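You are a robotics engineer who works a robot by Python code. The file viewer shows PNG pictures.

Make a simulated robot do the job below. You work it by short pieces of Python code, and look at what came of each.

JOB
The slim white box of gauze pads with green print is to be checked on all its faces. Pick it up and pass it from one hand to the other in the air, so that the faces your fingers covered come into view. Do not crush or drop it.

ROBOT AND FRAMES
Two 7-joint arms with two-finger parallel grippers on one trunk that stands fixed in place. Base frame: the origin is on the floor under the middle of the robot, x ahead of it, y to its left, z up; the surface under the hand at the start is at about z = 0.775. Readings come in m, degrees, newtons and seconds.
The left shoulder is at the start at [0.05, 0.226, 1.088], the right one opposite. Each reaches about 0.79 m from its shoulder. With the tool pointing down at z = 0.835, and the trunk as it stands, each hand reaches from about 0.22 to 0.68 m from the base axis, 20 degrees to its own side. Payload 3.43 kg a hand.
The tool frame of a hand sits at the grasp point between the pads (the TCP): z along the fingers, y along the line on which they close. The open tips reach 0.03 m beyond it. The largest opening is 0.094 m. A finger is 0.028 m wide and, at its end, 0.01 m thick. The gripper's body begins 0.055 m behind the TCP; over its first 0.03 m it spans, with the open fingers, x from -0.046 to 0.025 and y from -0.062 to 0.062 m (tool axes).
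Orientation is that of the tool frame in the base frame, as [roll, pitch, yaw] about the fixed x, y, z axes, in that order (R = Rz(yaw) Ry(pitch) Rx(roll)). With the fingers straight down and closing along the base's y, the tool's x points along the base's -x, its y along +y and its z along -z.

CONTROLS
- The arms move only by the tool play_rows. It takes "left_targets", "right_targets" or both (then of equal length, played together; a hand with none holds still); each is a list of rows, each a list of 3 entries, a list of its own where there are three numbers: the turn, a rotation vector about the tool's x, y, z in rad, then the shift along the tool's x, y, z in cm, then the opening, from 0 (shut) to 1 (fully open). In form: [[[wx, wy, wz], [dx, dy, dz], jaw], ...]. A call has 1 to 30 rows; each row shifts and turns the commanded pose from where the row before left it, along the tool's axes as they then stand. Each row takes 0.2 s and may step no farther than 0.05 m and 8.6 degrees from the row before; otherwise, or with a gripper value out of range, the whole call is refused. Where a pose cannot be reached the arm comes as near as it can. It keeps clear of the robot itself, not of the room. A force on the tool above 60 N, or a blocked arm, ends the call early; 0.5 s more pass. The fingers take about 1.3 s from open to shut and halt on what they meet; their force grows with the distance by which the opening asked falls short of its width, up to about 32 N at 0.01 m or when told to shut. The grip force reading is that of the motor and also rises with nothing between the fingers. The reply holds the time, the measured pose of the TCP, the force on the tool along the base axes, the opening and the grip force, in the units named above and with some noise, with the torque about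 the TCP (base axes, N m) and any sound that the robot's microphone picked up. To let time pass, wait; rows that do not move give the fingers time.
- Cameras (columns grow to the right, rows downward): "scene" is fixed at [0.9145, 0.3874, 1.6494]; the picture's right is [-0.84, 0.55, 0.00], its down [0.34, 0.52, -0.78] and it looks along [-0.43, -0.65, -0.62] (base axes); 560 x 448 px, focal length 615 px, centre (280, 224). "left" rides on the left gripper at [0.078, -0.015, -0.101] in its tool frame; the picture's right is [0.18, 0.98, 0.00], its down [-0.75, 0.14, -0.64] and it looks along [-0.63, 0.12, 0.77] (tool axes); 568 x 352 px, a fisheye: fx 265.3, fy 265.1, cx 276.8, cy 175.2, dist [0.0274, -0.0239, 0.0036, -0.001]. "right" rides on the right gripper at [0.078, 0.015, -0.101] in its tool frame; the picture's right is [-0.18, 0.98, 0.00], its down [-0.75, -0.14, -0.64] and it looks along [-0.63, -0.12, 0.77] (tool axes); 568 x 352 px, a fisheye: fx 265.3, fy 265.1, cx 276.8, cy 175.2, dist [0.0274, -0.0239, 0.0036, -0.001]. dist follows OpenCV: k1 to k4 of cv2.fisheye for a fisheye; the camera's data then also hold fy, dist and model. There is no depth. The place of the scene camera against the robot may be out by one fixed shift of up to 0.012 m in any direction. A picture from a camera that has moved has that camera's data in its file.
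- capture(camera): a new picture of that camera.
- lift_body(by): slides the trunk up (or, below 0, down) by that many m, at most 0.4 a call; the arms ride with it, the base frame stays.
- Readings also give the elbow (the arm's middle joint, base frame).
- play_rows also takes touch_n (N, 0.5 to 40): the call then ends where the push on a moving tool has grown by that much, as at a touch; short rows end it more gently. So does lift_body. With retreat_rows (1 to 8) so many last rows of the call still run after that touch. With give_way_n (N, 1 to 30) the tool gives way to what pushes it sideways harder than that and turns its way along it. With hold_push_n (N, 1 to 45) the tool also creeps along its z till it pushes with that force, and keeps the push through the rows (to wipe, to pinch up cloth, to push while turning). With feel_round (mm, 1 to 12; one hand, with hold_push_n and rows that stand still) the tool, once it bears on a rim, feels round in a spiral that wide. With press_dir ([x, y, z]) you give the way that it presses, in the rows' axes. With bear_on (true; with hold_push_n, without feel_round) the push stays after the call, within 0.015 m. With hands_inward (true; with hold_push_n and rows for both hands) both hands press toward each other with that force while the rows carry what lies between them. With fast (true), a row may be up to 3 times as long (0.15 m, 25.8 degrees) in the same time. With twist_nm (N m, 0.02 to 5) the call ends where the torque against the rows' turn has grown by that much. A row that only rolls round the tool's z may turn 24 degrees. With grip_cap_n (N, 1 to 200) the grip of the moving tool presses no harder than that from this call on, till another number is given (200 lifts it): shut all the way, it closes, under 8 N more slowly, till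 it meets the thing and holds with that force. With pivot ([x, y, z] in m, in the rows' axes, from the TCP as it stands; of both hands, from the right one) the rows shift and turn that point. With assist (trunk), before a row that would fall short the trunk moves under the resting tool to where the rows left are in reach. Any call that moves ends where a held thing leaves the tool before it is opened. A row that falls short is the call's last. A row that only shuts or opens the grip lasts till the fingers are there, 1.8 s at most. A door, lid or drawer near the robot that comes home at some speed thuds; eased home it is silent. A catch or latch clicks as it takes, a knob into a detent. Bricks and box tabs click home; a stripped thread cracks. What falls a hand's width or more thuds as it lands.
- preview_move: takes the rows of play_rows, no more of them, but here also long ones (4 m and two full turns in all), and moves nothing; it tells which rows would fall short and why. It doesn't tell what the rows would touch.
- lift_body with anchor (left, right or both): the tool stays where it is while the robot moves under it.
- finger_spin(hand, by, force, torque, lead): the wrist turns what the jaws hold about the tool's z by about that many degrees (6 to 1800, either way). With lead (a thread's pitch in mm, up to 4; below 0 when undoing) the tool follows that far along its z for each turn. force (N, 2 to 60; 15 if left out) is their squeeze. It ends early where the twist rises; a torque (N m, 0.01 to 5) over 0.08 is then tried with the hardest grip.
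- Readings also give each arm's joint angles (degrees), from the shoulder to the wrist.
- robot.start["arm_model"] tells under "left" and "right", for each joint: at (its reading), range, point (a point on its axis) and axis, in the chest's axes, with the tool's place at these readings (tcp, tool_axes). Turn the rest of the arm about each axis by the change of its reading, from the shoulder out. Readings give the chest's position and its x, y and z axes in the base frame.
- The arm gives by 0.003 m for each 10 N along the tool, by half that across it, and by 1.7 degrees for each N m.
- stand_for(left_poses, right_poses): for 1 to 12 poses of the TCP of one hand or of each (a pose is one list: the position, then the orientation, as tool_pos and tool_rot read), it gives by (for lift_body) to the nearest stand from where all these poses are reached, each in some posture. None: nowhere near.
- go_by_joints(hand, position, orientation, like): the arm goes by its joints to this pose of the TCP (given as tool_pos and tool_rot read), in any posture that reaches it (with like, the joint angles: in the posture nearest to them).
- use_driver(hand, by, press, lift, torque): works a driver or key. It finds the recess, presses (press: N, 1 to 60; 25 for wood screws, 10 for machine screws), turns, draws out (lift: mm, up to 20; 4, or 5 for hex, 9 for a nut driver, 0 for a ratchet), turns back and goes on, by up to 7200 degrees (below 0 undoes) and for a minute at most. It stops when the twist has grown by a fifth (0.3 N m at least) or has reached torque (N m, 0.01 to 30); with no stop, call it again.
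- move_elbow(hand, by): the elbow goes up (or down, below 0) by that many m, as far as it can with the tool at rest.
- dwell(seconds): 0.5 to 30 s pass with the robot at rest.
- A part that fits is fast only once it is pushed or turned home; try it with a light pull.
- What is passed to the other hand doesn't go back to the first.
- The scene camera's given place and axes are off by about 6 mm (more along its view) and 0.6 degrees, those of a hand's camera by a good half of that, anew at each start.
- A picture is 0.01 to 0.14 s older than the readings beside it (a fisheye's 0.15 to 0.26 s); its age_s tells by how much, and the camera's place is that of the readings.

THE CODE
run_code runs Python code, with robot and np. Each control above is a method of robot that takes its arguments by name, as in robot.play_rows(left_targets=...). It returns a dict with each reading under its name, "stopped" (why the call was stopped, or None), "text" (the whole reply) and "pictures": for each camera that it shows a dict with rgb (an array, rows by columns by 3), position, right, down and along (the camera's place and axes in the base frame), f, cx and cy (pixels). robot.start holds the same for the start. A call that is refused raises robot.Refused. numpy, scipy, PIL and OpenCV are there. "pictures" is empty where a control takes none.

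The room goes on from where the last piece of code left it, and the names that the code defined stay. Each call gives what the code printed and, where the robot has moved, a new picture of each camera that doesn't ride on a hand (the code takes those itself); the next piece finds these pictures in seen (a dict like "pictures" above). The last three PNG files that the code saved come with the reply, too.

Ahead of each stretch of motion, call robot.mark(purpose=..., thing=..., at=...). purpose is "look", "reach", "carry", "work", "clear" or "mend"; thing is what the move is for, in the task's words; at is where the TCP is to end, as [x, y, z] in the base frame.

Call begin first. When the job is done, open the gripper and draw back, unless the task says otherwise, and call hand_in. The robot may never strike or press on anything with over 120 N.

Request:
begin()

```text
The code runs in /workdir/runs/start0.
time_s: 0.0
left_tool_pos: [0.4078, -0.0268, 1.0168]
left_tool_rot: [-180.0, 0.0, -179.9]
left_wrist_force: [0.0, 0.6, 0.7]
left_ft_torque: [0.01, -0.01, 0.01]
left_grip_width: 0.0941
left_gripper_force: 0.1
left_joint angles: [105.8, 9.6, -86.9, 88.8, -74.5, 95.9, -99.5]
left_elbow: [0.3399, 0.2584, 1.1707]
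right_tool_pos: [0.2916, -0.3717, 1.0412]
right_tool_rot: [-180.0, 0.1, -179.9]
right_wrist_force: [0.3, 1.1, -0.1]
right_ft_torque: [-0.01, 0.02, 0.01]
right_grip_width: 0.0939
right_gripper_force: 0.0
right_joint angles: [18.6, 117.7, -3.1, 123.7, 121.2, -88.9, 28.0]
right_elbow: [0.0259, -0.4964, 1.225]
trunk travel left (down, up): [-0.115, 0.152]
chest position: [-0.0001, 0.0001, 1.0877]
chest axes: [[1.0, 0.0004, 0.0], [-0.0004, 1.0, 0.0], [0.0, 0.0, 1.0]]
at 0 s; pictures: scene
```

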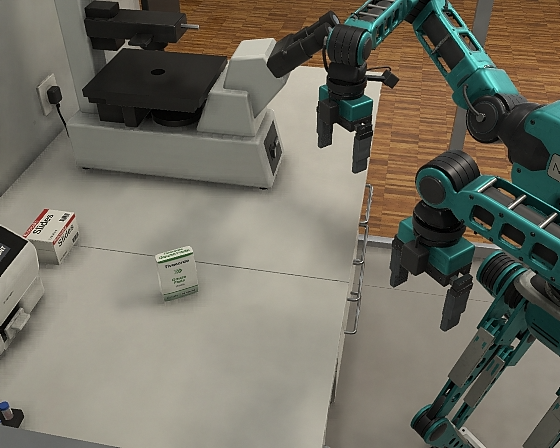

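```python
from PIL import Image
import cv2, json
print(robot.start.keys())
print(robot.start['arm_model'])
P={}
for c in ['scene','left','right']:
    r=robot.capture(camera=c)
    p=r['pictures'][c]; P[c]=p
    print(c,{k:v for k,v in p.items() if k!='rgb'})
Image.fromarray(P['scene']['rgb']).crop((130,220,230,320)).resize((900,900),Image.LANCZOS).save('a.png')
Image.fromarray(P['left']['rgb']).resize((1136,704),Image.LANCZOS).save('b.png')
Image.fromarray(P['right']['rgb']).resize((1136,704),Image.LANCZOS).save('c.png')
```

```text
dict_keys(['stopped', 'text', 'time_s', 'left_tool_pos', 'left_tool_rot', 'left_wrist_force', 'left_ft_torque', 'left_grip_width', 'left_gripper_force', 'left_joint angles', 'left_elbow', 'right_tool_pos', 'right_tool_rot', 'right_wrist_force', 'right_ft_torque', 'right_grip_width', 'right_gripper_force', 'right_joint angles', 'right_elbow', 'trunk travel left (down, up)', 'chest position', 'chest axes', 'pictures', 'arm_model'])
{'left': {'at': [105.77, 9.63, -86.94, 88.82, -74.48, 95.89, -99.53], 'range': [[-66.0, 170.0], [-23.0, 147.0], [-147.0, 147.0], [2.0, 144.0], [-164.0, 164.0], [-115.0, 115.0], [-172.0, 172.0]], 'point': [[0.05, 0.1612, 0.0], [0.05, 0.2256, 0.0], [0.1365, 0.2409, 0.0244], [0.3412, 0.2567, 0.0833], [0.3757, 0.1682, 0.0983], [0.4088, -0.0279, 0.1187], [0.4088, -0.0279, 0.0637]], 'axis': [[0.0, -1.0, 0.0], [-0.2718, 0.0, 0.9624], [-0.9488, -0.1672, -0.268], [0.28, -0.0527, -0.9585], [-0.1657, 0.9809, -0.1023], [0.986, 0.1666, -0.0002], [0.0003, -0.0002, 1.0]], 'slides': [False, False, False, False, False, False, False], 'tcp': [0.4088, -0.0278, -0.0713], 'tool_axes': [[-1.0, -0.001, 0.0003], [-0.001, 1.0, 0.0002], [-0.0003, 0.0002, -1.0]]}, 'right': {'at': [18.59, 117.7, -3.15, 123.73, 121.18, -88.95, 28.03], 'range':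 [[-66.0, 170.0], [-23.0, 147.0], [-147.0, 147.0], [2.0, 144.0], [-164.0, 164.0], [-115.0, 115.0], [-172.0, 172.0]], 'point': [[0.05, -0.1612, 0.0], [0.05, -0.2256, 0.0], [0.0365, -0.3063, 0.0402], [0.0242, -0.4951, 0.1393], [0.1154, -0.4659, 0.1479], [0.2918, -0.3718, 0.1443], [0.2918, -0.3718, 0.0893]], 'axis': [[0.0, -1.0, 0.0], [-0.9478, 0.0, -0.3188], [-0.1482, -0.8854, 0.4406], [-0.2298, 0.4642, 0.8554], [0.8822, 0.4704, -0.0183], [0.4705, -0.8824, 0.0], [0.0001, 0.0001, -1.0]], 'slides': [False, False, False, False, False, False, False], 'tcp': [0.2918, -0.3718, -0.0457], 'tool_axes': [[-1.0, -0.0007, -0.0001], [-0.0007, 1.0, 0.0001], [0.0001, 0.0001, -1.0]]}}
scene {'position': array([0.9145, 0.3874, 1.6494]), 'right': array([-0.8373,  0.5468,  0.    ]), 'down': array([ 0.3415,  0.5228, -0.7811]), 'along': array([-0.4271, -0.6539, -0.6245]), 'f': 615.4, 'cx': 280.0, 'cy': 224.0, 'age_s': 0.037}
left {'position': array([ 0.3322, -0.0401,  1.1183]), 'right': array([-1.861e-01,  9.825e-01,  5.000e-04]), 'down': array([0.7541, 0.1426, 0.6411]), 'along': array([ 0.6299,  0.1197, -0.7674]), 'f': 265.3, 'cx': 276.8, 'cy': 175.2, 'fy': 265.1, 'dist': array([ 0.0274, -0.0239,  0.0036, -0.001 ]), 'model': 'fisheye', 'age_s': 0.235}
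right {'position': array([ 0.2134, -0.3573,  1.1425]), 'right': array([ 1.822e-01,  9.832e-01, -5.000e-04]), 'down': array([ 0.753 , -0.1393,  0.6432]), 'along': array([ 0.6323, -0.1176, -0.7657]), 'f': 265.3, 'cx': 276.8, 'cy': 175.2, 'fy': 265.1, 'dist': array([ 0.0274, -0.0239,  0.0036, -0.001 ]), 'model': 'fisheye', 'age_s': 0.253}
at 0 s; pictures: a.png, b.png, c.png
```

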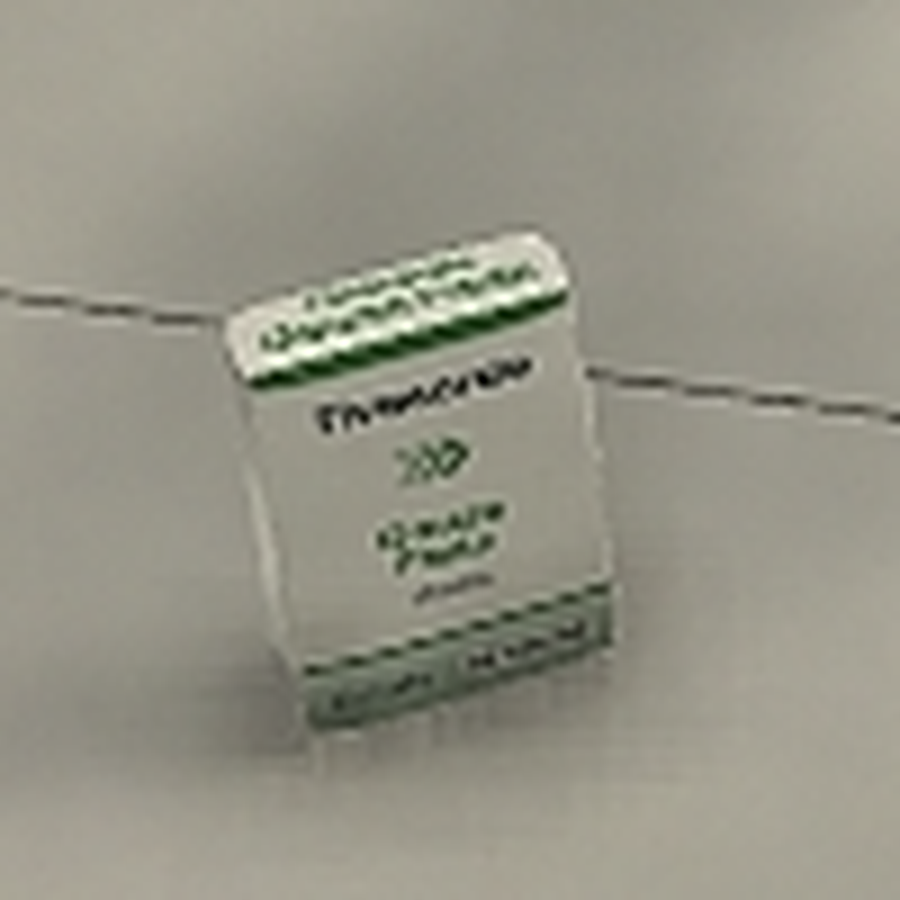

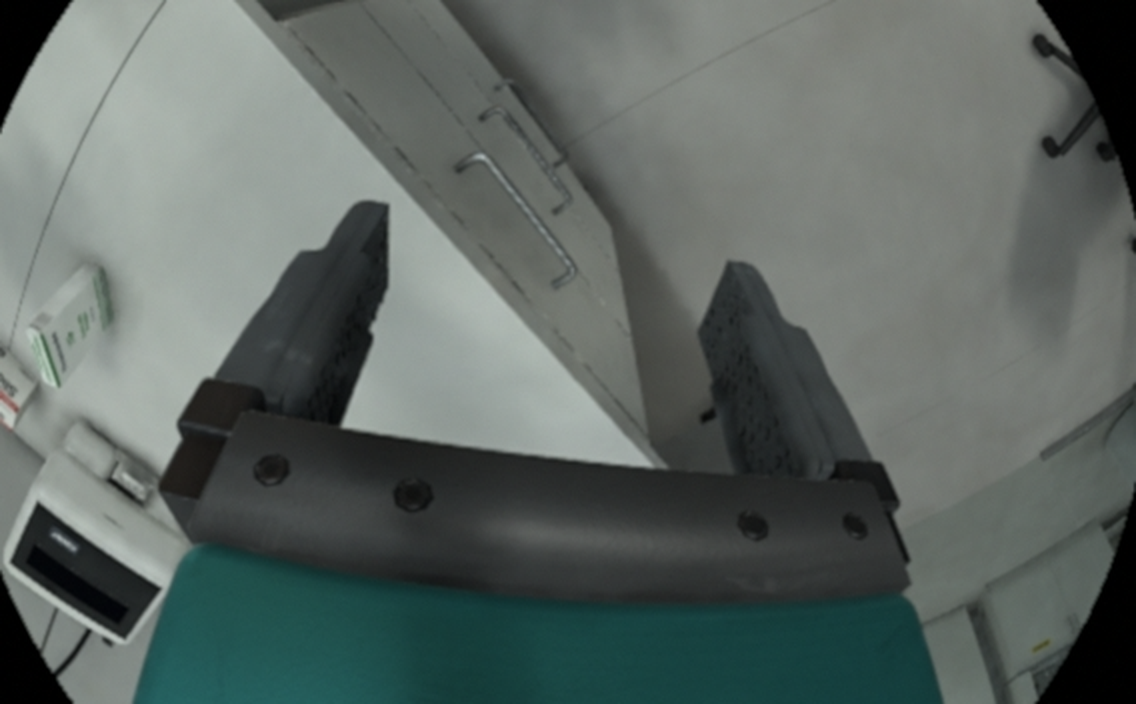

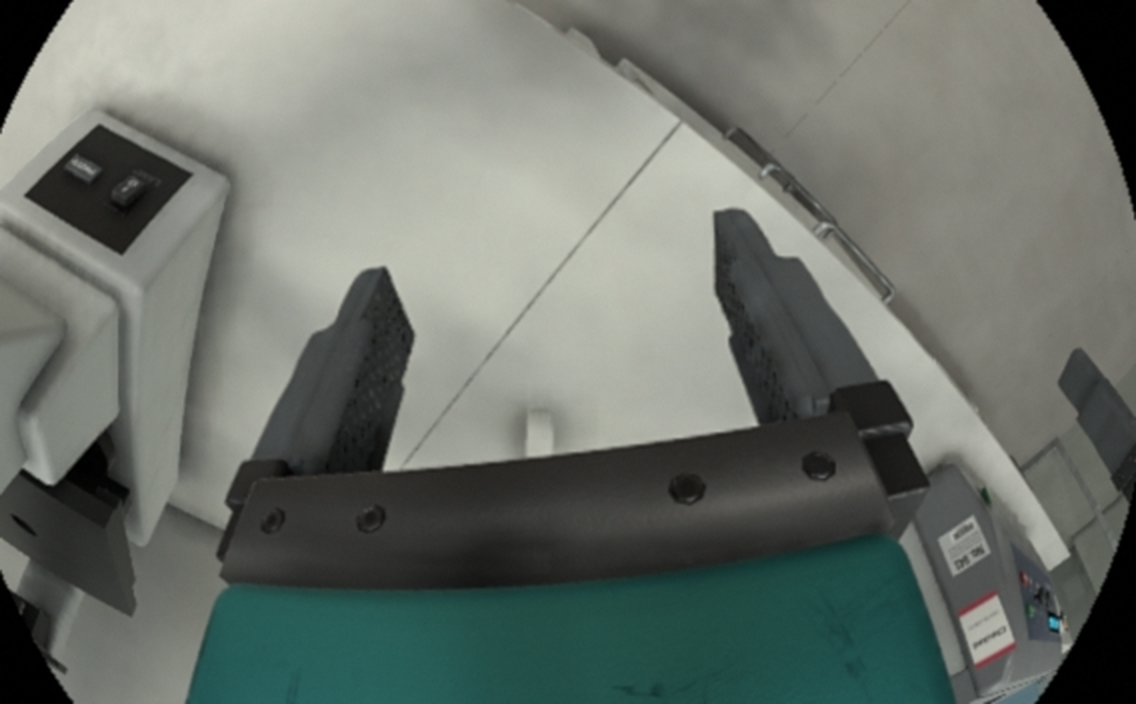

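```python
from scipy.spatial.transform import Rotation as Rot
def avg(c,n=6):
    ims=[]
    for i in range(n):
        p=robot.capture(camera=c)['pictures'][c]; ims.append(p['rgb'].astype(float))
    p=dict(p); p['rgb']=np.mean(ims,0).round().astype(np.uint8); return p
def ray(p,u,v):
    if p.get('model')=='fisheye':
        K=np.array([[p['f'],0,p['cx']],[0,p['fy'],p['cy']],[0,0,1.]])
        x=(u-p['cx'])/p['f']; y=(v-p['cy'])/p['fy']; td=np.hypot(x,y); t=td; k=p['dist']
        for i in range(30):
            t=td/(1+k[0]*t**2+k[1]*t**4+k[2]*t**6+k[3]*t**8)
        d=np.array([np.sin(t)*x/td,np.sin(t)*y/td,np.cos(t)])
    else:
        d=np.array([(u-p['cx'])/p['f'],(v-p['cy'])/p['f'],1])
    w=d[0]*np.array(p['right'])+d[1]*np.array(p['down'])+d[2]*np.array(p['along'])
    return w/np.linalg.norm(w)
def onz(p,u,v,z):
    w=ray(p,u,v); o=np.array(p['position']); return o+w*(z-o[2])/w[2]
def proj(p,X):
    X=np.atleast_2d(X)-np.array(p['position'])
    x=X@np.array(p['right']);y=X@np.array(p['down']);z=X@np.array(p['along'])
    if p.get('model')=='fisheye':
        r=np.hypot(x,y); t=np.arctan2(r,z); k=p['dist']
        td=t*(1+k[0]*t**2+k[1]*t**4+k[2]*t**6+k[3]*t**8)
        return np.c_[p['cx']+p['f']*td*x/r,p['cy']+p['fy']*td*y/r]
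    return np.c_[p['cx']+p['f']*x/z,p['cy']+p['f']*y/z]
def crop(p,box,s,name,pts=None,lines=None,gain=None):
    im=np.array(Image.fromarray(p['rgb']).crop(box).resize(((box[2]-box[0])*s,(box[3]-box[1])*s),Image.BICUBIC))
    if gain:
        lo,hi=np.percentile(im,[1,99.8]); im=np.clip((im-lo)/(hi-lo)*255,0,255).astype(np.uint8)
    im=np.ascontiguousarray(im)
    f=lambda q:(int(round((q[0]-box[0])*s)),int(round((q[1]-box[1])*s)))
    if lines is not None:
        for a,b in lines: cv2.line(im,f(a),f(b),(255,0,0),1,cv2.LINE_AA)
    if pts is not None:
        for q in pts: cv2.circle(im,f(q),4,(255,0,255),1)
    Image.fromarray(im).save(name)
for c in P: P[c]=avg(c)
crop(P['scene'],(140,235,215,315),12,'a.png',gain=1)
crop(P['left'],(0,120,80,205),11,'b.png',gain=1)
crop(P['right'],(230,180,310,240),11,'c.png',gain=1)
S=P['scene']
for q in [(313,735),(617,645)]:
    print(onz(S,130+q[0]/9,220+q[1]/9,0.775))
```

```text
[ 0.63971433 -0.44735907  0.775     ]
[ 0.57140634 -0.43578872  0.775     ]
at 0 s; pictures: a.png, b.png, c.png
```

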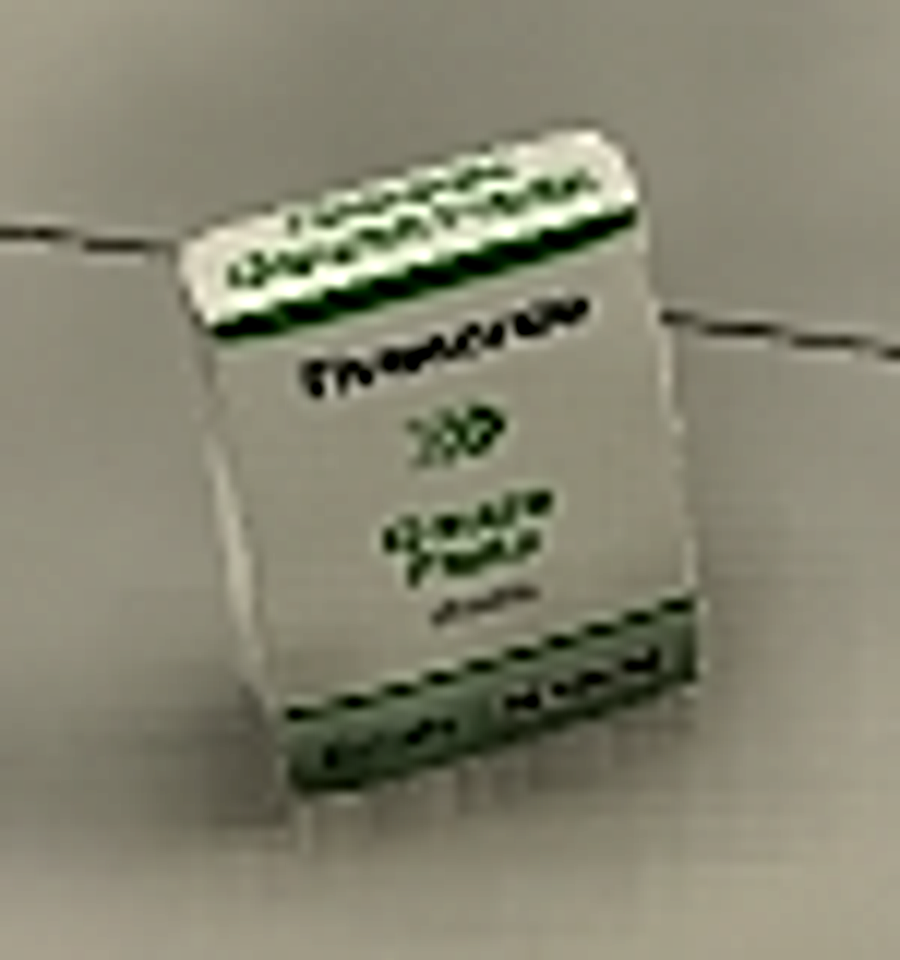

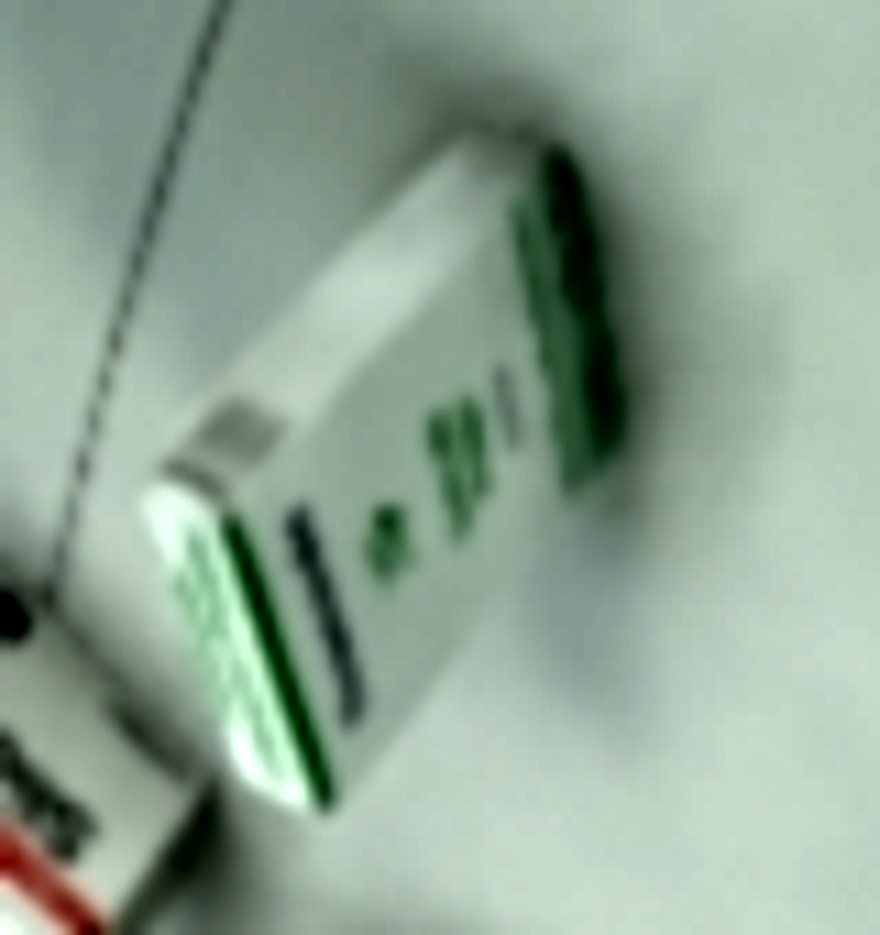

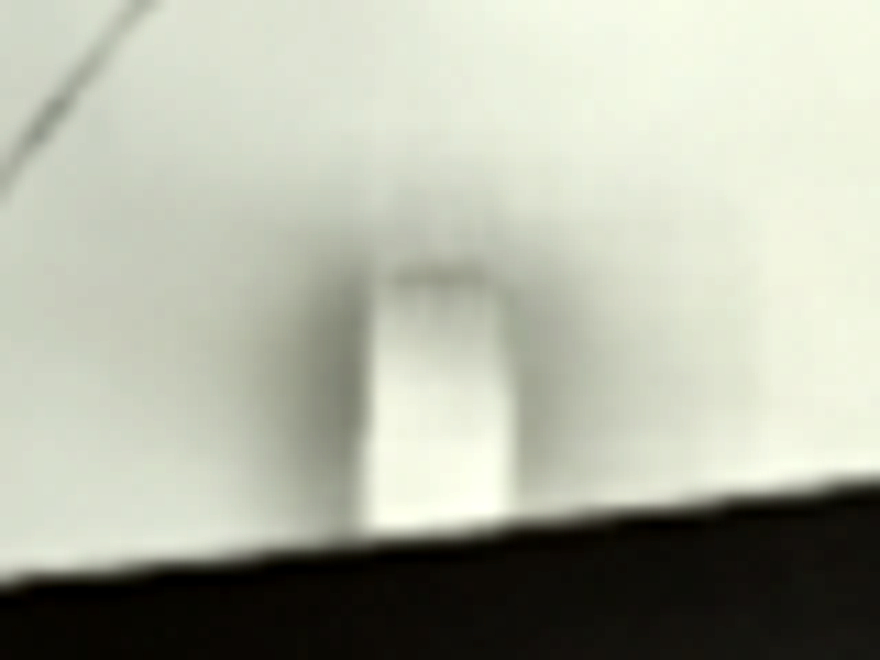

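```python
from scipy.optimize import least_squares
obs=[]
def add(c,o,s,L):
    for k,q in L: obs.append((c,k,(o[0]+q[0]/s,o[1]+q[1]/s)))
add('scene',(140,235),12,[((1,1,1),(208,322)),((-1,1,1),(640,198)),((1,-1,1),(177,245)),((-1,-1,1),(600,122)),((1,1,0),(293,802)),((-1,1,0),(703,675))])
add('left',(0,120),11,[((-1,1,1),(225,502)),((1,1,1),(322,820)),((-1,-1,1),(140,478)),((1,-1,1),(238,783)),((-1,1,0),(565,145)),((1,1,0),(632,445)),((-1,-1,0),(480,122))])
add('right',(230,180),11,[((-1,-1,0),(375,278)),((-1,1,0),(500,278))])
def corner(b,k):
    cx,cy,yaw,W,T,H,z0=b[:7]
    u=np.array([np.cos(yaw),np.sin(yaw),0]); n=np.array([-np.sin(yaw),np.cos(yaw),0])
    return np.array([cx,cy,z0])+u*k[0]*W/2+n*k[1]*T/2+np.array([0,0,k[2]*H])
def adj(p,d):
    q=dict(p); R=Rot.from_rotvec(d[3:]).as_matrix()
    q['position']=np.array(p['position'])+d[:3]
    for a in['right','down','along']: q[a]=R@np.array(p[a])
    return q
cams=['scene','left','right']
def res(x):
    C={c:adj(P[c],x[7+6*i:13+6*i]) for i,c in enumerate(cams)}
    r=[(proj(C[c],corner(x,k))[0]-q)/0.5 for c,k,q in obs]
    sg=np.r_[[0.007]*3,[0.007]*3,[0.003]*3,[0.004]*3,[0.003]*3,[0.004]*3]
    return np.r_[np.concatenate(r),x[7:]/sg,(x[6]-0.775)/0.005]
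s=least_squares(res,np.r_[0.6,-0.45,-0.17,0.07,0.02,0.11,0.775,np.zeros(18)])
B=s.x[:7]; print(B.round(4),np.degrees(B[2]),s.cost,s.x[7:].round(4)); print(np.sqrt(np.diag(np.linalg.inv(s.jac.T@s.jac)))[:7].round(4))
for nm,q in dict(e1=(325,440),e2=(350,282),e3=(382,70),mic1=(272,190),mic2=(80,168),mic3=(283,155),sl=(58,265),sl2=(80,240),an=(45,290),an2=(0,355),wall=(0,195),wall2=(65,128)).items(): print(nm,onz(S,*q,0.775).round(3))
Image.fromarray(P['scene']['rgb']).resize((1400,1120),Image.LANCZOS).save('a.png')
```

```text
[ 0.6222 -0.4466 -0.1579  0.0691  0.022   0.1034  0.7761] -9.04953922140368 9.138859137517485 [ 0.006  -0.0001 -0.0054  0.0001 -0.007   0.004  -0.0004 -0.0002  0.0016
 -0.0011  0.0023 -0.     -0.0007  0.0002 -0.001   0.0002  0.0011  0.0001]
[0.0038 0.0034 0.0118 0.0007 0.0007 0.001  0.0034]
e1 [ 0.556 -0.031  0.775]
e2 [ 0.301 -0.292  0.775]
e3 [-0.413 -1.027  0.775]
mic1 [ 0.26  -0.65   0.775]
mic2 [ 0.621 -1.002  0.775]
mic3 [ 0.15  -0.769  0.775]
sl [ 0.782 -0.668  0.775]
sl2 [ 0.716 -0.722  0.775]
an [ 0.827 -0.608  0.775]
an2 [ 0.944 -0.488  0.775]
wall [ 0.822 -0.992  0.775]
wall2 [ 0.588 -1.224  0.775]
at 0 s; pictures: a.png
```

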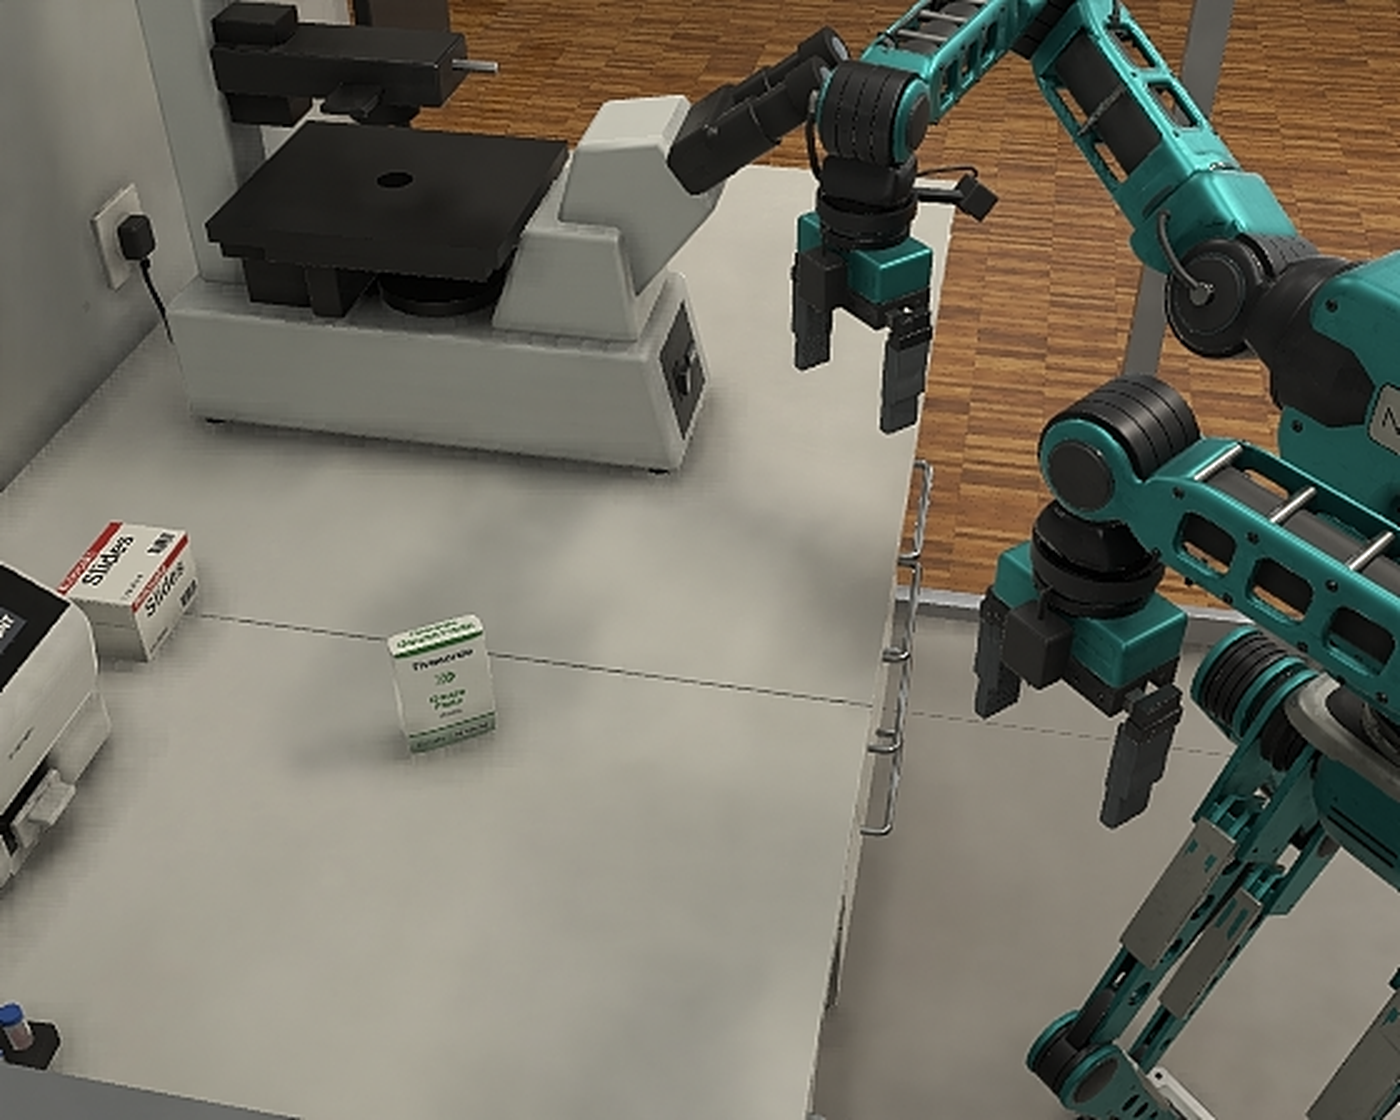

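```python
from scipy.spatial import cKDTree
from scipy.spatial.transform import Slerp
def T(R,p):
    M=np.eye(4); M[:3,:3]=R; M[:3,3]=p; return M
inv=np.linalg.inv
def pose(r,h): return T(Rot.from_euler('xyz',r[h+'_tool_rot'],degrees=True).as_matrix(),r[h+'_tool_pos'])
def plist(M): return [float(v) for v in np.r_[M[:3,3],Rot.from_matrix(M[:3,:3]).as_euler('xyz',degrees=True)]]
def sh(M,d): return M@T(np.eye(3),d)
def wsh(M,d): return T(np.eye(3),d)@M
Rz=lambda a:Rot.from_euler('z',a,degrees=True).as_matrix()
Rx=lambda a:Rot.from_euler('x',a,degrees=True).as_matrix()
Ry=lambda a:Rot.from_euler('y',a,degrees=True).as_matrix()
# box frame: origin bottom centre, axes u (width), n (front), w (up)
def gR(a,u,w):
    a=np.radians(a); z=np.array([np.cos(a),0,-np.sin(a)]); y=np.array([0,1.,0]); return T(np.c_[np.cross(y,z),y,z],[u,0,w])
def gL(t,n,w):
    t=np.radians(t); z=np.array([0,-np.cos(t),-np.sin(t)]); x=np.array([0,-np.sin(t),np.cos(t)]); return T(np.c_[x,np.cross(z,x),z],[0,n,w])
def bx(x0,x1,y0,y1,z0,z1,s=0.003):
    g=[np.linspace(a,b,max(2,int(abs(b-a)/s)+1)) for a,b in((x0,x1),(y0,y1),(z0,z1))]
    return np.stack(np.meshgrid(*g),-1).reshape(-1,3)
def hand(h,op):
    d={}
    d['fing']=np.vstack([bx(-.014,.014,s*op/2,s*(op/2+.011),0,.03) for s in(1,-1)]+[bx(-.014,.014,s*op/2,s*(op/2+.022),-.06,0.005) for s in(1,-1)])
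    d['body']=np.vstack([bx(-.027,.027,-.062,.062,-.11,-.055),bx(-.048,0,-.025,.025,-.11,-.055),bx(-.045,.045,-.045,.045,-.24,-.11,.006)])
    y=-.015 if h=='left' else .015
    d['cam']=np.vstack([bx(.064,.105,y-.02,y+.02,-.13,-.09),bx(.03,.09,y-.015,y+.015,-.135,-.12)])
    return d
def tr(M,p): return p@M[:3,:3].T+M[:3,3]
def clear(ML,oL,MR,oR):
    a=hand('left',oL); b=hand('right',oR); o={}
    for kb in b:
        t=cKDTree(tr(MR,b[kb]))
        for ka in a: o['L'+ka+'-R'+kb]=round(float(t.query(tr(ML,a[ka]),distance_upper_bound=0.05)[0].min()),3)
    return {k:v for k,v in o.items() if v<0.04}
for a,u,w in[(45,-.012,.088),(40,-.014,.086),(35,-.016,.086)]:
    for t,n,wl in[(12,.006,.046),(15,.006,.043),(18,.006,.04)]:
        print(a,u,w,t,n,wl,clear(gL(t,n,wl),.094,gR(a,u,w),.022),clear(gL(t,n,wl),.069,gR(a,u,w),.046))
r0=robot.start
TB=T(Rz(np.degrees(B[2])),[B[0],B[1],B[6]])
GR=gR(40,-.014,.086); GL=gL(15,.006,.043)
def boxpose(c,yaw,roll):
    R=Rz(yaw)@Rx(roll); return T(R,np.array(c)-R@np.array([0,0,B[5]/2]))
TH=boxpose([0.45,-0.18,0.96],-15,68)
TS=T(Rz(12),[0.52,-0.225,B[6]])
print(np.round(plist(TB@GR),3),np.round(plist(TH@GR),3),np.round(plist(TH@GL),3),np.round(plist(TS@GL),3))
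print(robot.stand_for(right_poses=[plist(TB@GR),plist(TH@GR)],left_poses=[plist(TH@GL),plist(TS@GL)])['text'])
```

```text
45 -0.012 0.088 12 0.006 0.046 {'Lfing-Rfing': 0.026, 'Lbody-Rfing': 0.021, 'Lfing-Rbody': 0.036, 'Lbody-Rbody': 0.023, 'Lcam-Rbody': 0.03} {'Lfing-Rfing': 0.016, 'Lbody-Rfing': 0.009, 'Lfing-Rbody': 0.038, 'Lbody-Rbody': 0.023, 'Lcam-Rbody': 0.03}
45 -0.012 0.088 15 0.006 0.043 {'Lfing-Rfing': 0.027, 'Lbody-Rfing': 0.019, 'Lfing-Rbody': 0.036, 'Lbody-Rbody': 0.023, 'Lcam-Rbody': 0.028} {'Lfing-Rfing': 0.016, 'Lbody-Rfing': 0.007, 'Lcam-Rfing': 0.037, 'Lfing-Rbody': 0.038, 'Lbody-Rbody': 0.023, 'Lcam-Rbody': 0.028}
45 -0.012 0.088 18 0.006 0.04 {'Lfing-Rfing': 0.027, 'Lbody-Rfing': 0.017, 'Lfing-Rbody': 0.036, 'Lbody-Rbody': 0.022, 'Lcam-Rbody': 0.027} {'Lfing-Rfing': 0.016, 'Lbody-Rfing': 0.005, 'Lcam-Rfing': 0.033, 'Lfing-Rbody': 0.038, 'Lbody-Rbody': 0.022, 'Lcam-Rbody': 0.027}
40 -0.014 0.086 12 0.006 0.046 {'Lfing-Rfing': 0.022, 'Lbody-Rfing': 0.021, 'Lfing-Rbody': 0.029, 'Lbody-Rbody': 0.019, 'Lcam-Rbody': 0.037} {'Lfing-Rfing': 0.012, 'Lbody-Rfing': 0.009, 'Lfing-Rbody': 0.033, 'Lbody-Rbody': 0.019, 'Lcam-Rbody': 0.037}
40 -0.014 0.086 15 0.006 0.043 {'Lfing-Rfing': 0.023, 'Lbody-Rfing': 0.019, 'Lfing-Rbody': 0.029, 'Lbody-Rbody': 0.018, 'Lcam-Rbody': 0.035} {'Lfing-Rfing': 0.013, 'Lbody-Rfing': 0.007, 'Lfing-Rbody': 0.033, 'Lbody-Rbody': 0.018, 'Lcam-Rbody': 0.035}
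40 -0.014 0.086 18 0.006 0.04 {'Lfing-Rfing': 0.024, 'Lbody-Rfing': 0.017, 'Lfing-Rbody': 0.029, 'Lbody-Rbody': 0.018, 'Lcam-Rbody': 0.034} {'Lfing-Rfing': 0.013, 'Lbody-Rfing': 0.005, 'Lcam-Rfing': 0.036, 'Lfing-Rbody': 0.033, 'Lbody-Rbody': 0.018, 'Lcam-Rbody': 0.034}
35 -0.016 0.086 12 0.006 0.046 {'Lfing-Rfing': 0.02, 'Lbody-Rfing': 0.021, 'Lfing-Rbody': 0.024, 'Lbody-Rbody': 0.018} {'Lfing-Rfing': 0.011, 'Lbody-Rfing': 0.009, 'Lfing-Rbody': 0.031, 'Lbody-Rbody': 0.018}
35 -0.016 0.086 15 0.006 0.043 {'Lfing-Rfing': 0.021, 'Lbody-Rfing': 0.019, 'Lfing-Rbody': 0.025, 'Lbody-Rbody': 0.017} {'Lfing-Rfing': 0.011, 'Lbody-Rfing': 0.007, 'Lfing-Rbody': 0.031, 'Lbody-Rbody': 0.017}
35 -0.016 0.086 18 0.006 0.04 {'Lfing-Rfing': 0.021, 'Lbody-Rfing': 0.017, 'Lfing-Rbody': 0.025, 'Lbody-Rbody': 0.017} {'Lfing-Rfing': 0.012, 'Lbody-Rfing': 0.005, 'Lcam-Rfing': 0.038, 'Lfing-Rbody': 0.031, 'Lbody-Rbody': 0.017}
[  0.608  -0.444   0.862 180.     50.    170.95 ] [  0.428  -0.207   0.973 104.558  16.676 117.145] [ 4.53e-01 -1.70e-01  9.62e-01  1.80e+02 -7.00e+00 -1.05e+02] [   0.519   -0.219    0.819 -180.     -75.     -78.   ]
by: 0.0
at 0 s; pictures: scene
```

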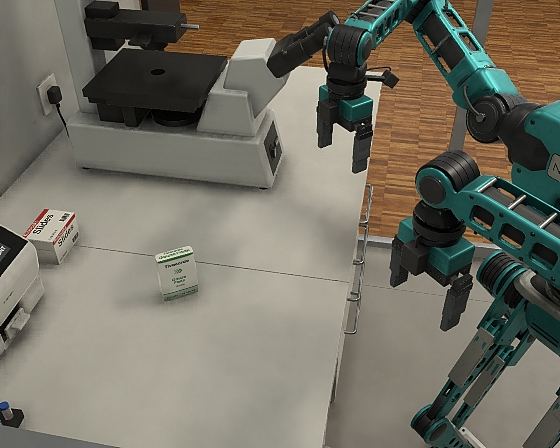

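```python
GR=gR(45,-.012,.088); GL=gL(13,.010,.044)
def lerp(A,Bm,s):
    R=A[:3,:3]@Rot.from_rotvec(s*Rot.from_matrix(A[:3,:3].T@Bm[:3,:3]).as_rotvec()).as_matrix()
    return T(R,A[:3,3]*(1-s)+Bm[:3,3]*s)
def bez(K,s):
    K=list(K)
    while len(K)>1: K=[lerp(K[i],K[i+1],s) for i in range(len(K)-1)]
    return K[0]
ease=lambda t:(1-np.cos(np.pi*np.clip(t,0,1)))/2
def path(K,n): return [bez(K,ease(i/n)) for i in range(n+1)]
def rows(Ps,j0,j1=None):
    n=len(Ps)-1; out=[]
    for i in range(n):
        D=inv(Ps[i])@Ps[i+1]
        j=j0[i] if hasattr(j0,'__len__') else (j0 if j1 is None else j0+(j1-j0)*(i+1)/n)
        out.append([[float(v) for v in Rot.from_matrix(D[:3,:3]).as_rotvec()],[float(v) for v in D[:3,3]*100],float(j)])
    return out
def mx(rw): return round(max(np.degrees(np.linalg.norm(r[0])) for r in rw),2),round(max(np.linalg.norm(r[1]) for r in rw),2)
R0=pose(r0,'right'); L0=pose(r0,'left')
RG=TB@GR; RP=sh(RG,[0,0,-0.085])
pa=path([R0,sh(RG,[0,0,-0.19]),RP],13); rw=rows(pa,1,0.55); print(mx(rw))
pv=robot.preview_move(right_targets=rw+rows([RP,RG],0.55)); print(pv['text'],pv.keys())
RH=TH@GR
pb=path([RG,wsh(RG,[0,0,0.13]),RH],14); print(mx(rows(pb,0)))
print(robot.preview_move(right_targets=rw+rows([RP,RG],0.55)+rows(pb,0.25))['text'])
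LH=TH@GL; LS=TS@GL
pl=path([L0,sh(LH,[0,0,-0.08])],8)+[LH]+path([LH,wsh(LS,[0,0,0.1]),LS],12)[1:]+[sh(LS,[0,0,-0.1])]
print(robot.preview_move(left_targets=rows(pl,1))['text'])
```

```text
(np.float64(7.14), np.float64(3.69))
every row is in reach dict_keys(['stopped', 'text', 'every row is in reach', 'pictures'])
(np.float64(9.89), np.float64(4.31))
every row is in reach
every row is in reach
at 0 s; pictures: scene
```

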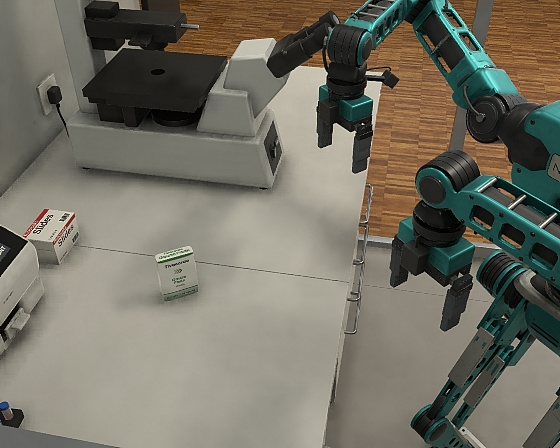

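```python
THING='slim white box of gauze pads'
def mark(p,M): robot.mark(purpose=p,thing=THING,at=[float(v) for v in M[:3,3]])
def err(M,C): 
    D=inv(C)@M; return (D[:3,3]*1000).round(1),np.degrees(Rot.from_matrix(D[:3,:3]).as_rotvec()).round(2)
def edges(p,M,dims):
    W,Tk,H=dims; L=[]
    ks=[(a,b,c) for a in(-1,1) for b in(-1,1) for c in(0,1)]
    for i,k in enumerate(ks):
        for k2 in ks[i+1:]:
            if sum(x!=y for x,y in zip(k,k2))==1:
                pts=np.linspace(np.array(k)*[W/2,Tk/2,H],np.array(k2)*[W/2,Tk/2,H],8)
                q=proj(p,tr(M,pts)); L+=list(zip(q[:-1],q[1:]))
    return L
mark('reach',RG)
r=robot.play_rows(right_targets=rw); print(r['text']); print(err(pose(r,'right'),RP))
pr=avg('right',4)
crop(pr,(0,0,568,352),2,'a.png')
crop(pr,(190,100,380,290),5,'b.png',lines=edges(pr,TB,B[3:6]))
```

```text
time_s: 3.1
left_tool_pos: [0.4078, -0.0268, 1.0168]
left_tool_rot: [-180.0, 0.0, -179.9]
left_wrist_force: [-1.1, 0.1, 0.0]
left_ft_torque: [0.01, 0.0, 0.02]
left_grip_width: 0.0941
left_gripper_force: 0.1
left_joint angles: [105.8, 9.7, -86.9, 88.8, -74.5, 95.9, -99.5]
left_elbow: [0.3399, 0.2584, 1.1707]
right_tool_pos: [0.55, -0.4349, 0.9239]
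right_tool_rot: [179.8, 45.0, 170.8]
right_wrist_force: [0.0, -0.4, 0.6]
right_ft_torque: [0.02, 0.02, -0.02]
right_grip_width: 0.0521
right_gripper_force: 0.1
right_joint angles: [-41.2, 118.4, 19.5, 100.2, 63.4, -29.4, 63.0]
right_elbow: [0.1631, -0.4877, 1.1883]
right joints allow a turn about the tool's z of: [120.0, -320.0]
trunk travel left (down, up): [-0.115, 0.152]
chest position: [-0.0001, 0.0001, 1.0877]
chest axes: [[1.0, 0.0, -0.0001], [0.0, 1.0, 0.0], [0.0001, 0.0, 1.0]]
(array([ 1. ,  0.2, -0.5]), array([-0.09, -0.  ,  0.11]))
at 3 s; pictures: scene, a.png, b.png
```

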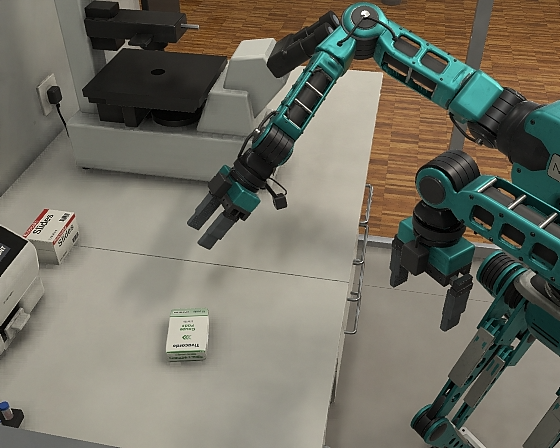

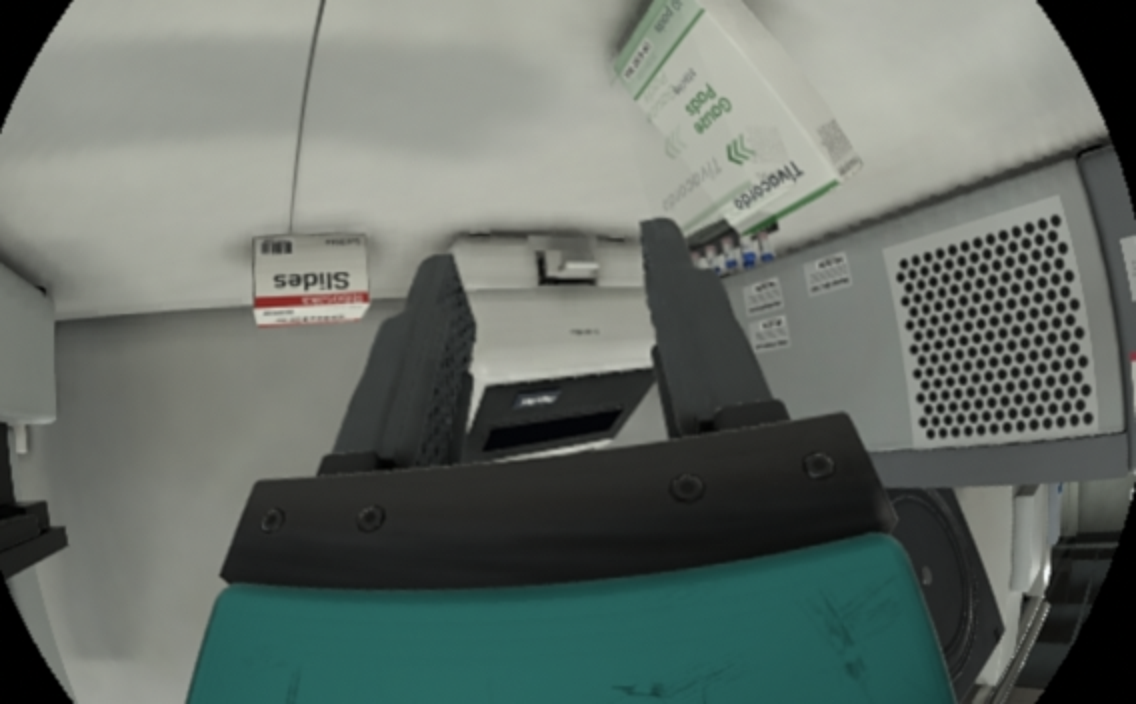

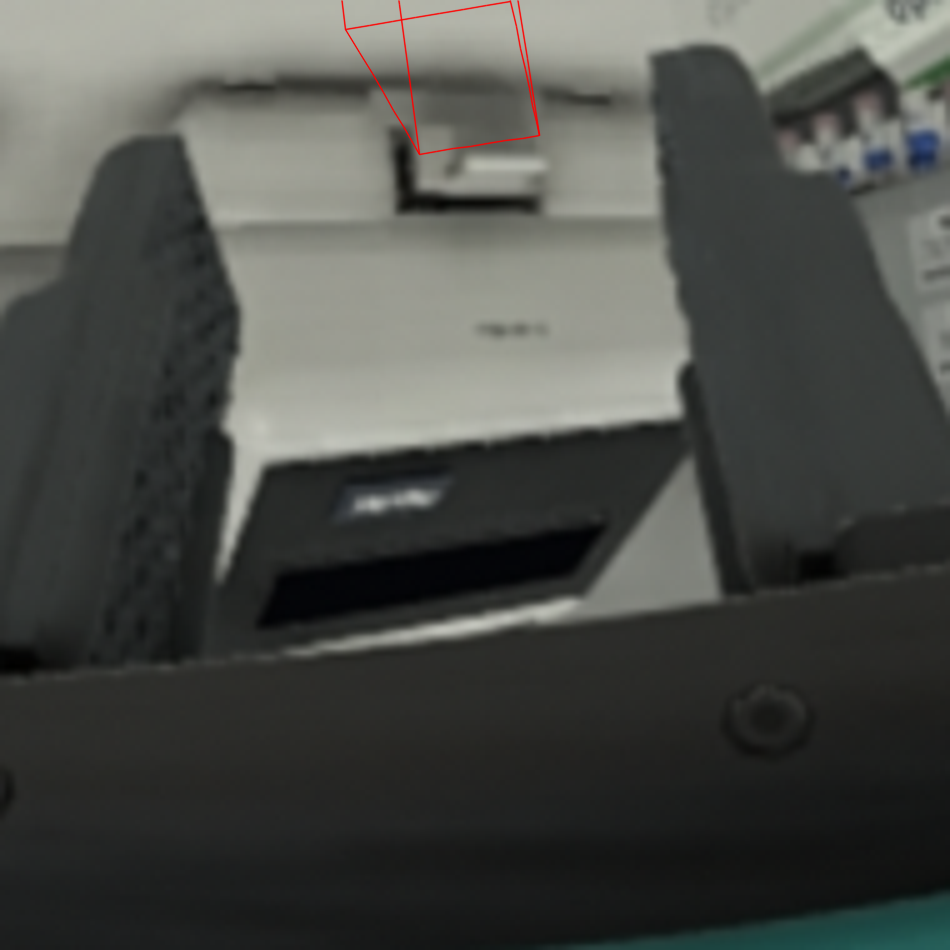

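```python
import time
time.sleep(1.5)
P2={}
for c in cams: P2[c]=avg(c,5)
rr=robot.capture(camera='scene'); print(rr['text'])
crop(P2['scene'],(145,290,230,375),11,'a.png',gain=1)
crop(P2['left'],(0,0,568,352),2,'b.png')
crop(P2['right'],(0,0,568,352),2,'c.png')
```

```text
taken
at 3 s; pictures: a.png, b.png, c.png
```

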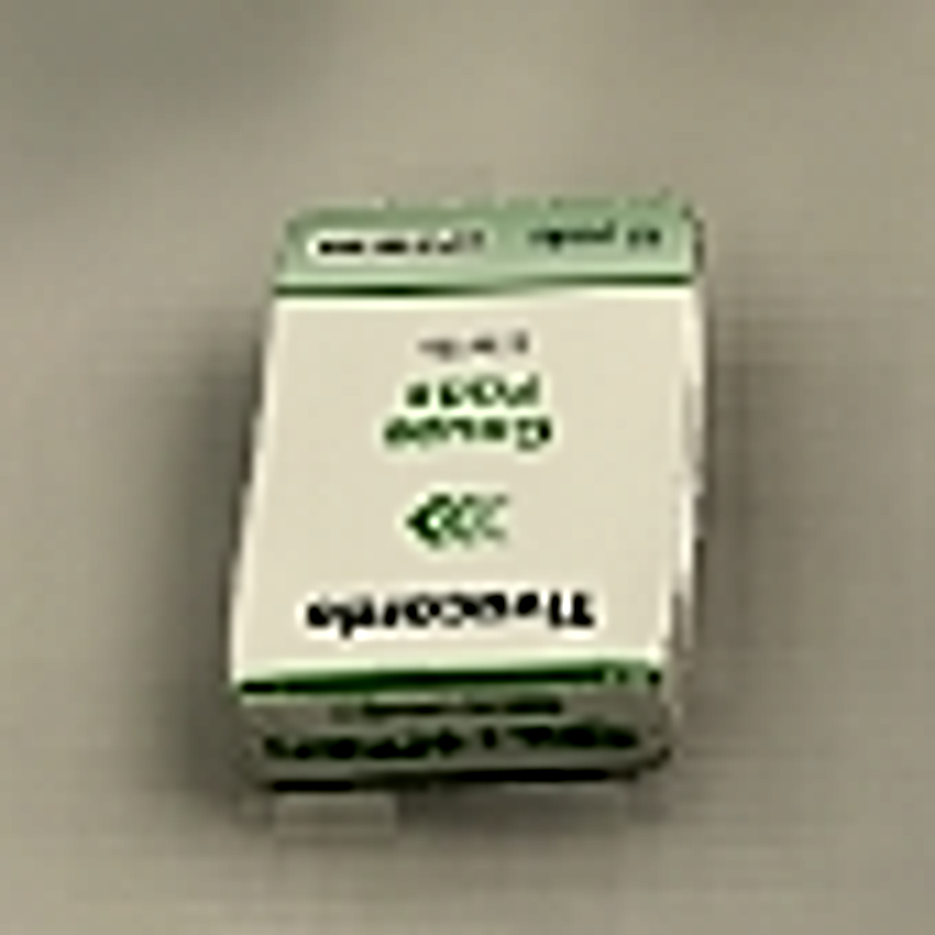

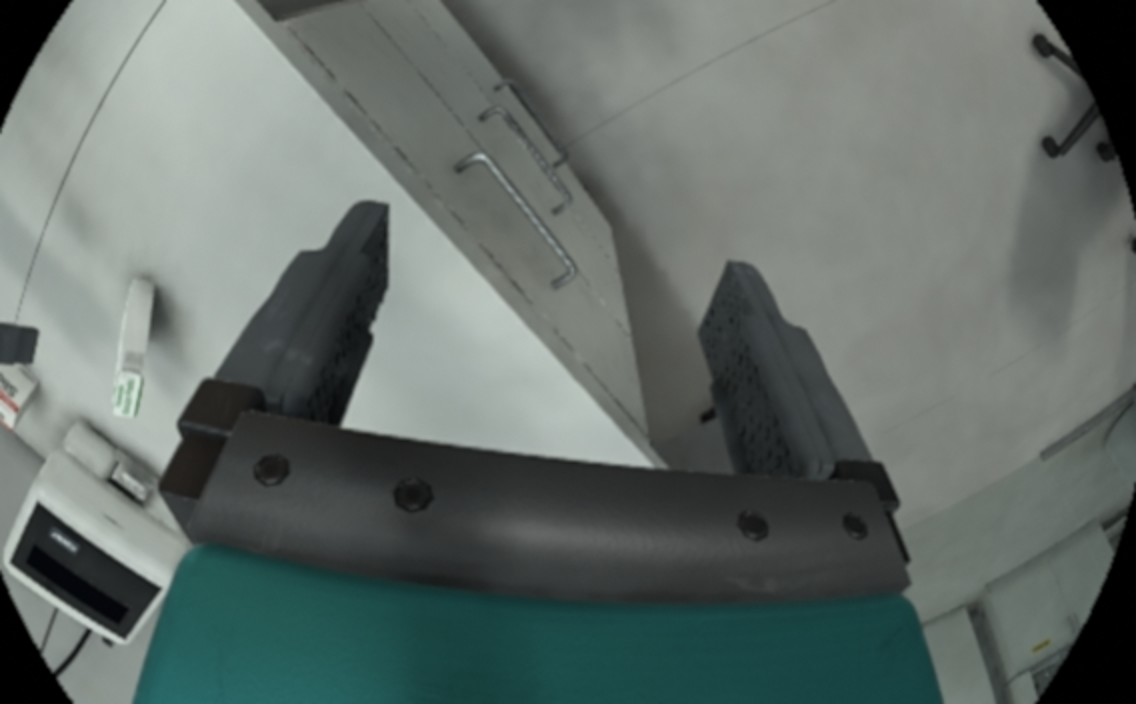

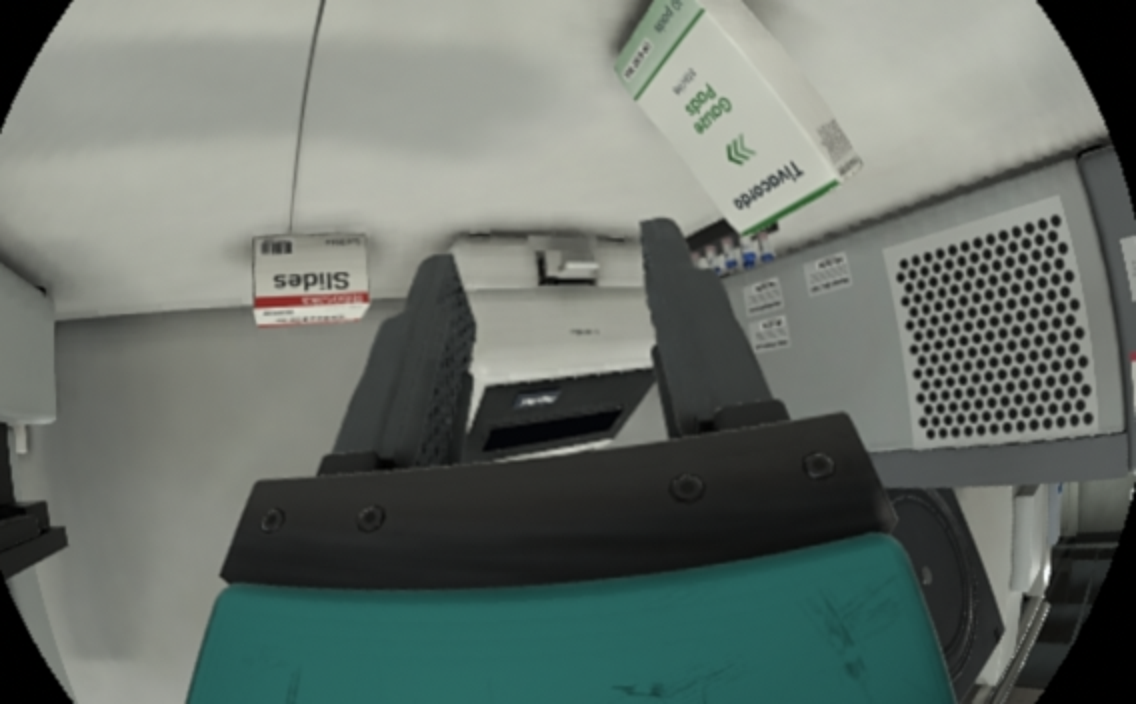

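```python
mark('mend',RP)
r=robot.dwell(seconds=1.0); print(r['text'])
for c in cams: P2[c]=avg(c,5)
crop(P2['scene'],(145,290,230,375),11,'a.png',gain=1)
crop(P2['left'],(0,0,568,352),2,'b.png')
crop(P2['right'],(0,0,568,352),2,'c.png')
```

```text
time_s: 4.4
left_tool_pos: [0.4078, -0.0268, 1.0168]
left_tool_rot: [-180.0, 0.0, -179.9]
left_wrist_force: [0.3, 0.7, -0.1]
left_mean force: [0.01, 0.23, -0.04]
left_ft_torque: [0.05, -0.05, 0.02]
left_grip_width: 0.0941
left_gripper_force: 0.0
left_joint angles: [105.8, 9.7, -86.9, 88.8, -74.5, 95.9, -99.5]
left_elbow: [0.3399, 0.2584, 1.1707]
right_tool_pos: [0.5498, -0.435, 0.9239]
right_tool_rot: [179.8, 45.0, 170.8]
right_wrist_force: [1.0, -0.3, -0.2]
right_mean force: [0.01, 0.04, 0.06]
right_ft_torque: [-0.01, 0.02, 0.01]
right_grip_width: 0.0521
right_gripper_force: 0.0
right_joint angles: [-41.2, 118.3, 19.5, 100.2, 63.4, -29.5, 63.0]
right_elbow: [0.1631, -0.4877, 1.1883]
trunk travel left (down, up): [-0.115, 0.152]
chest position: [-0.0001, 0.0001, 1.0877]
chest axes: [[1.0, 0.0, 0.0], [0.0, 1.0, 0.0], [0.0, 0.0, 1.0]]
at 4 s; pictures: scene, a.png, b.png, c.png
```

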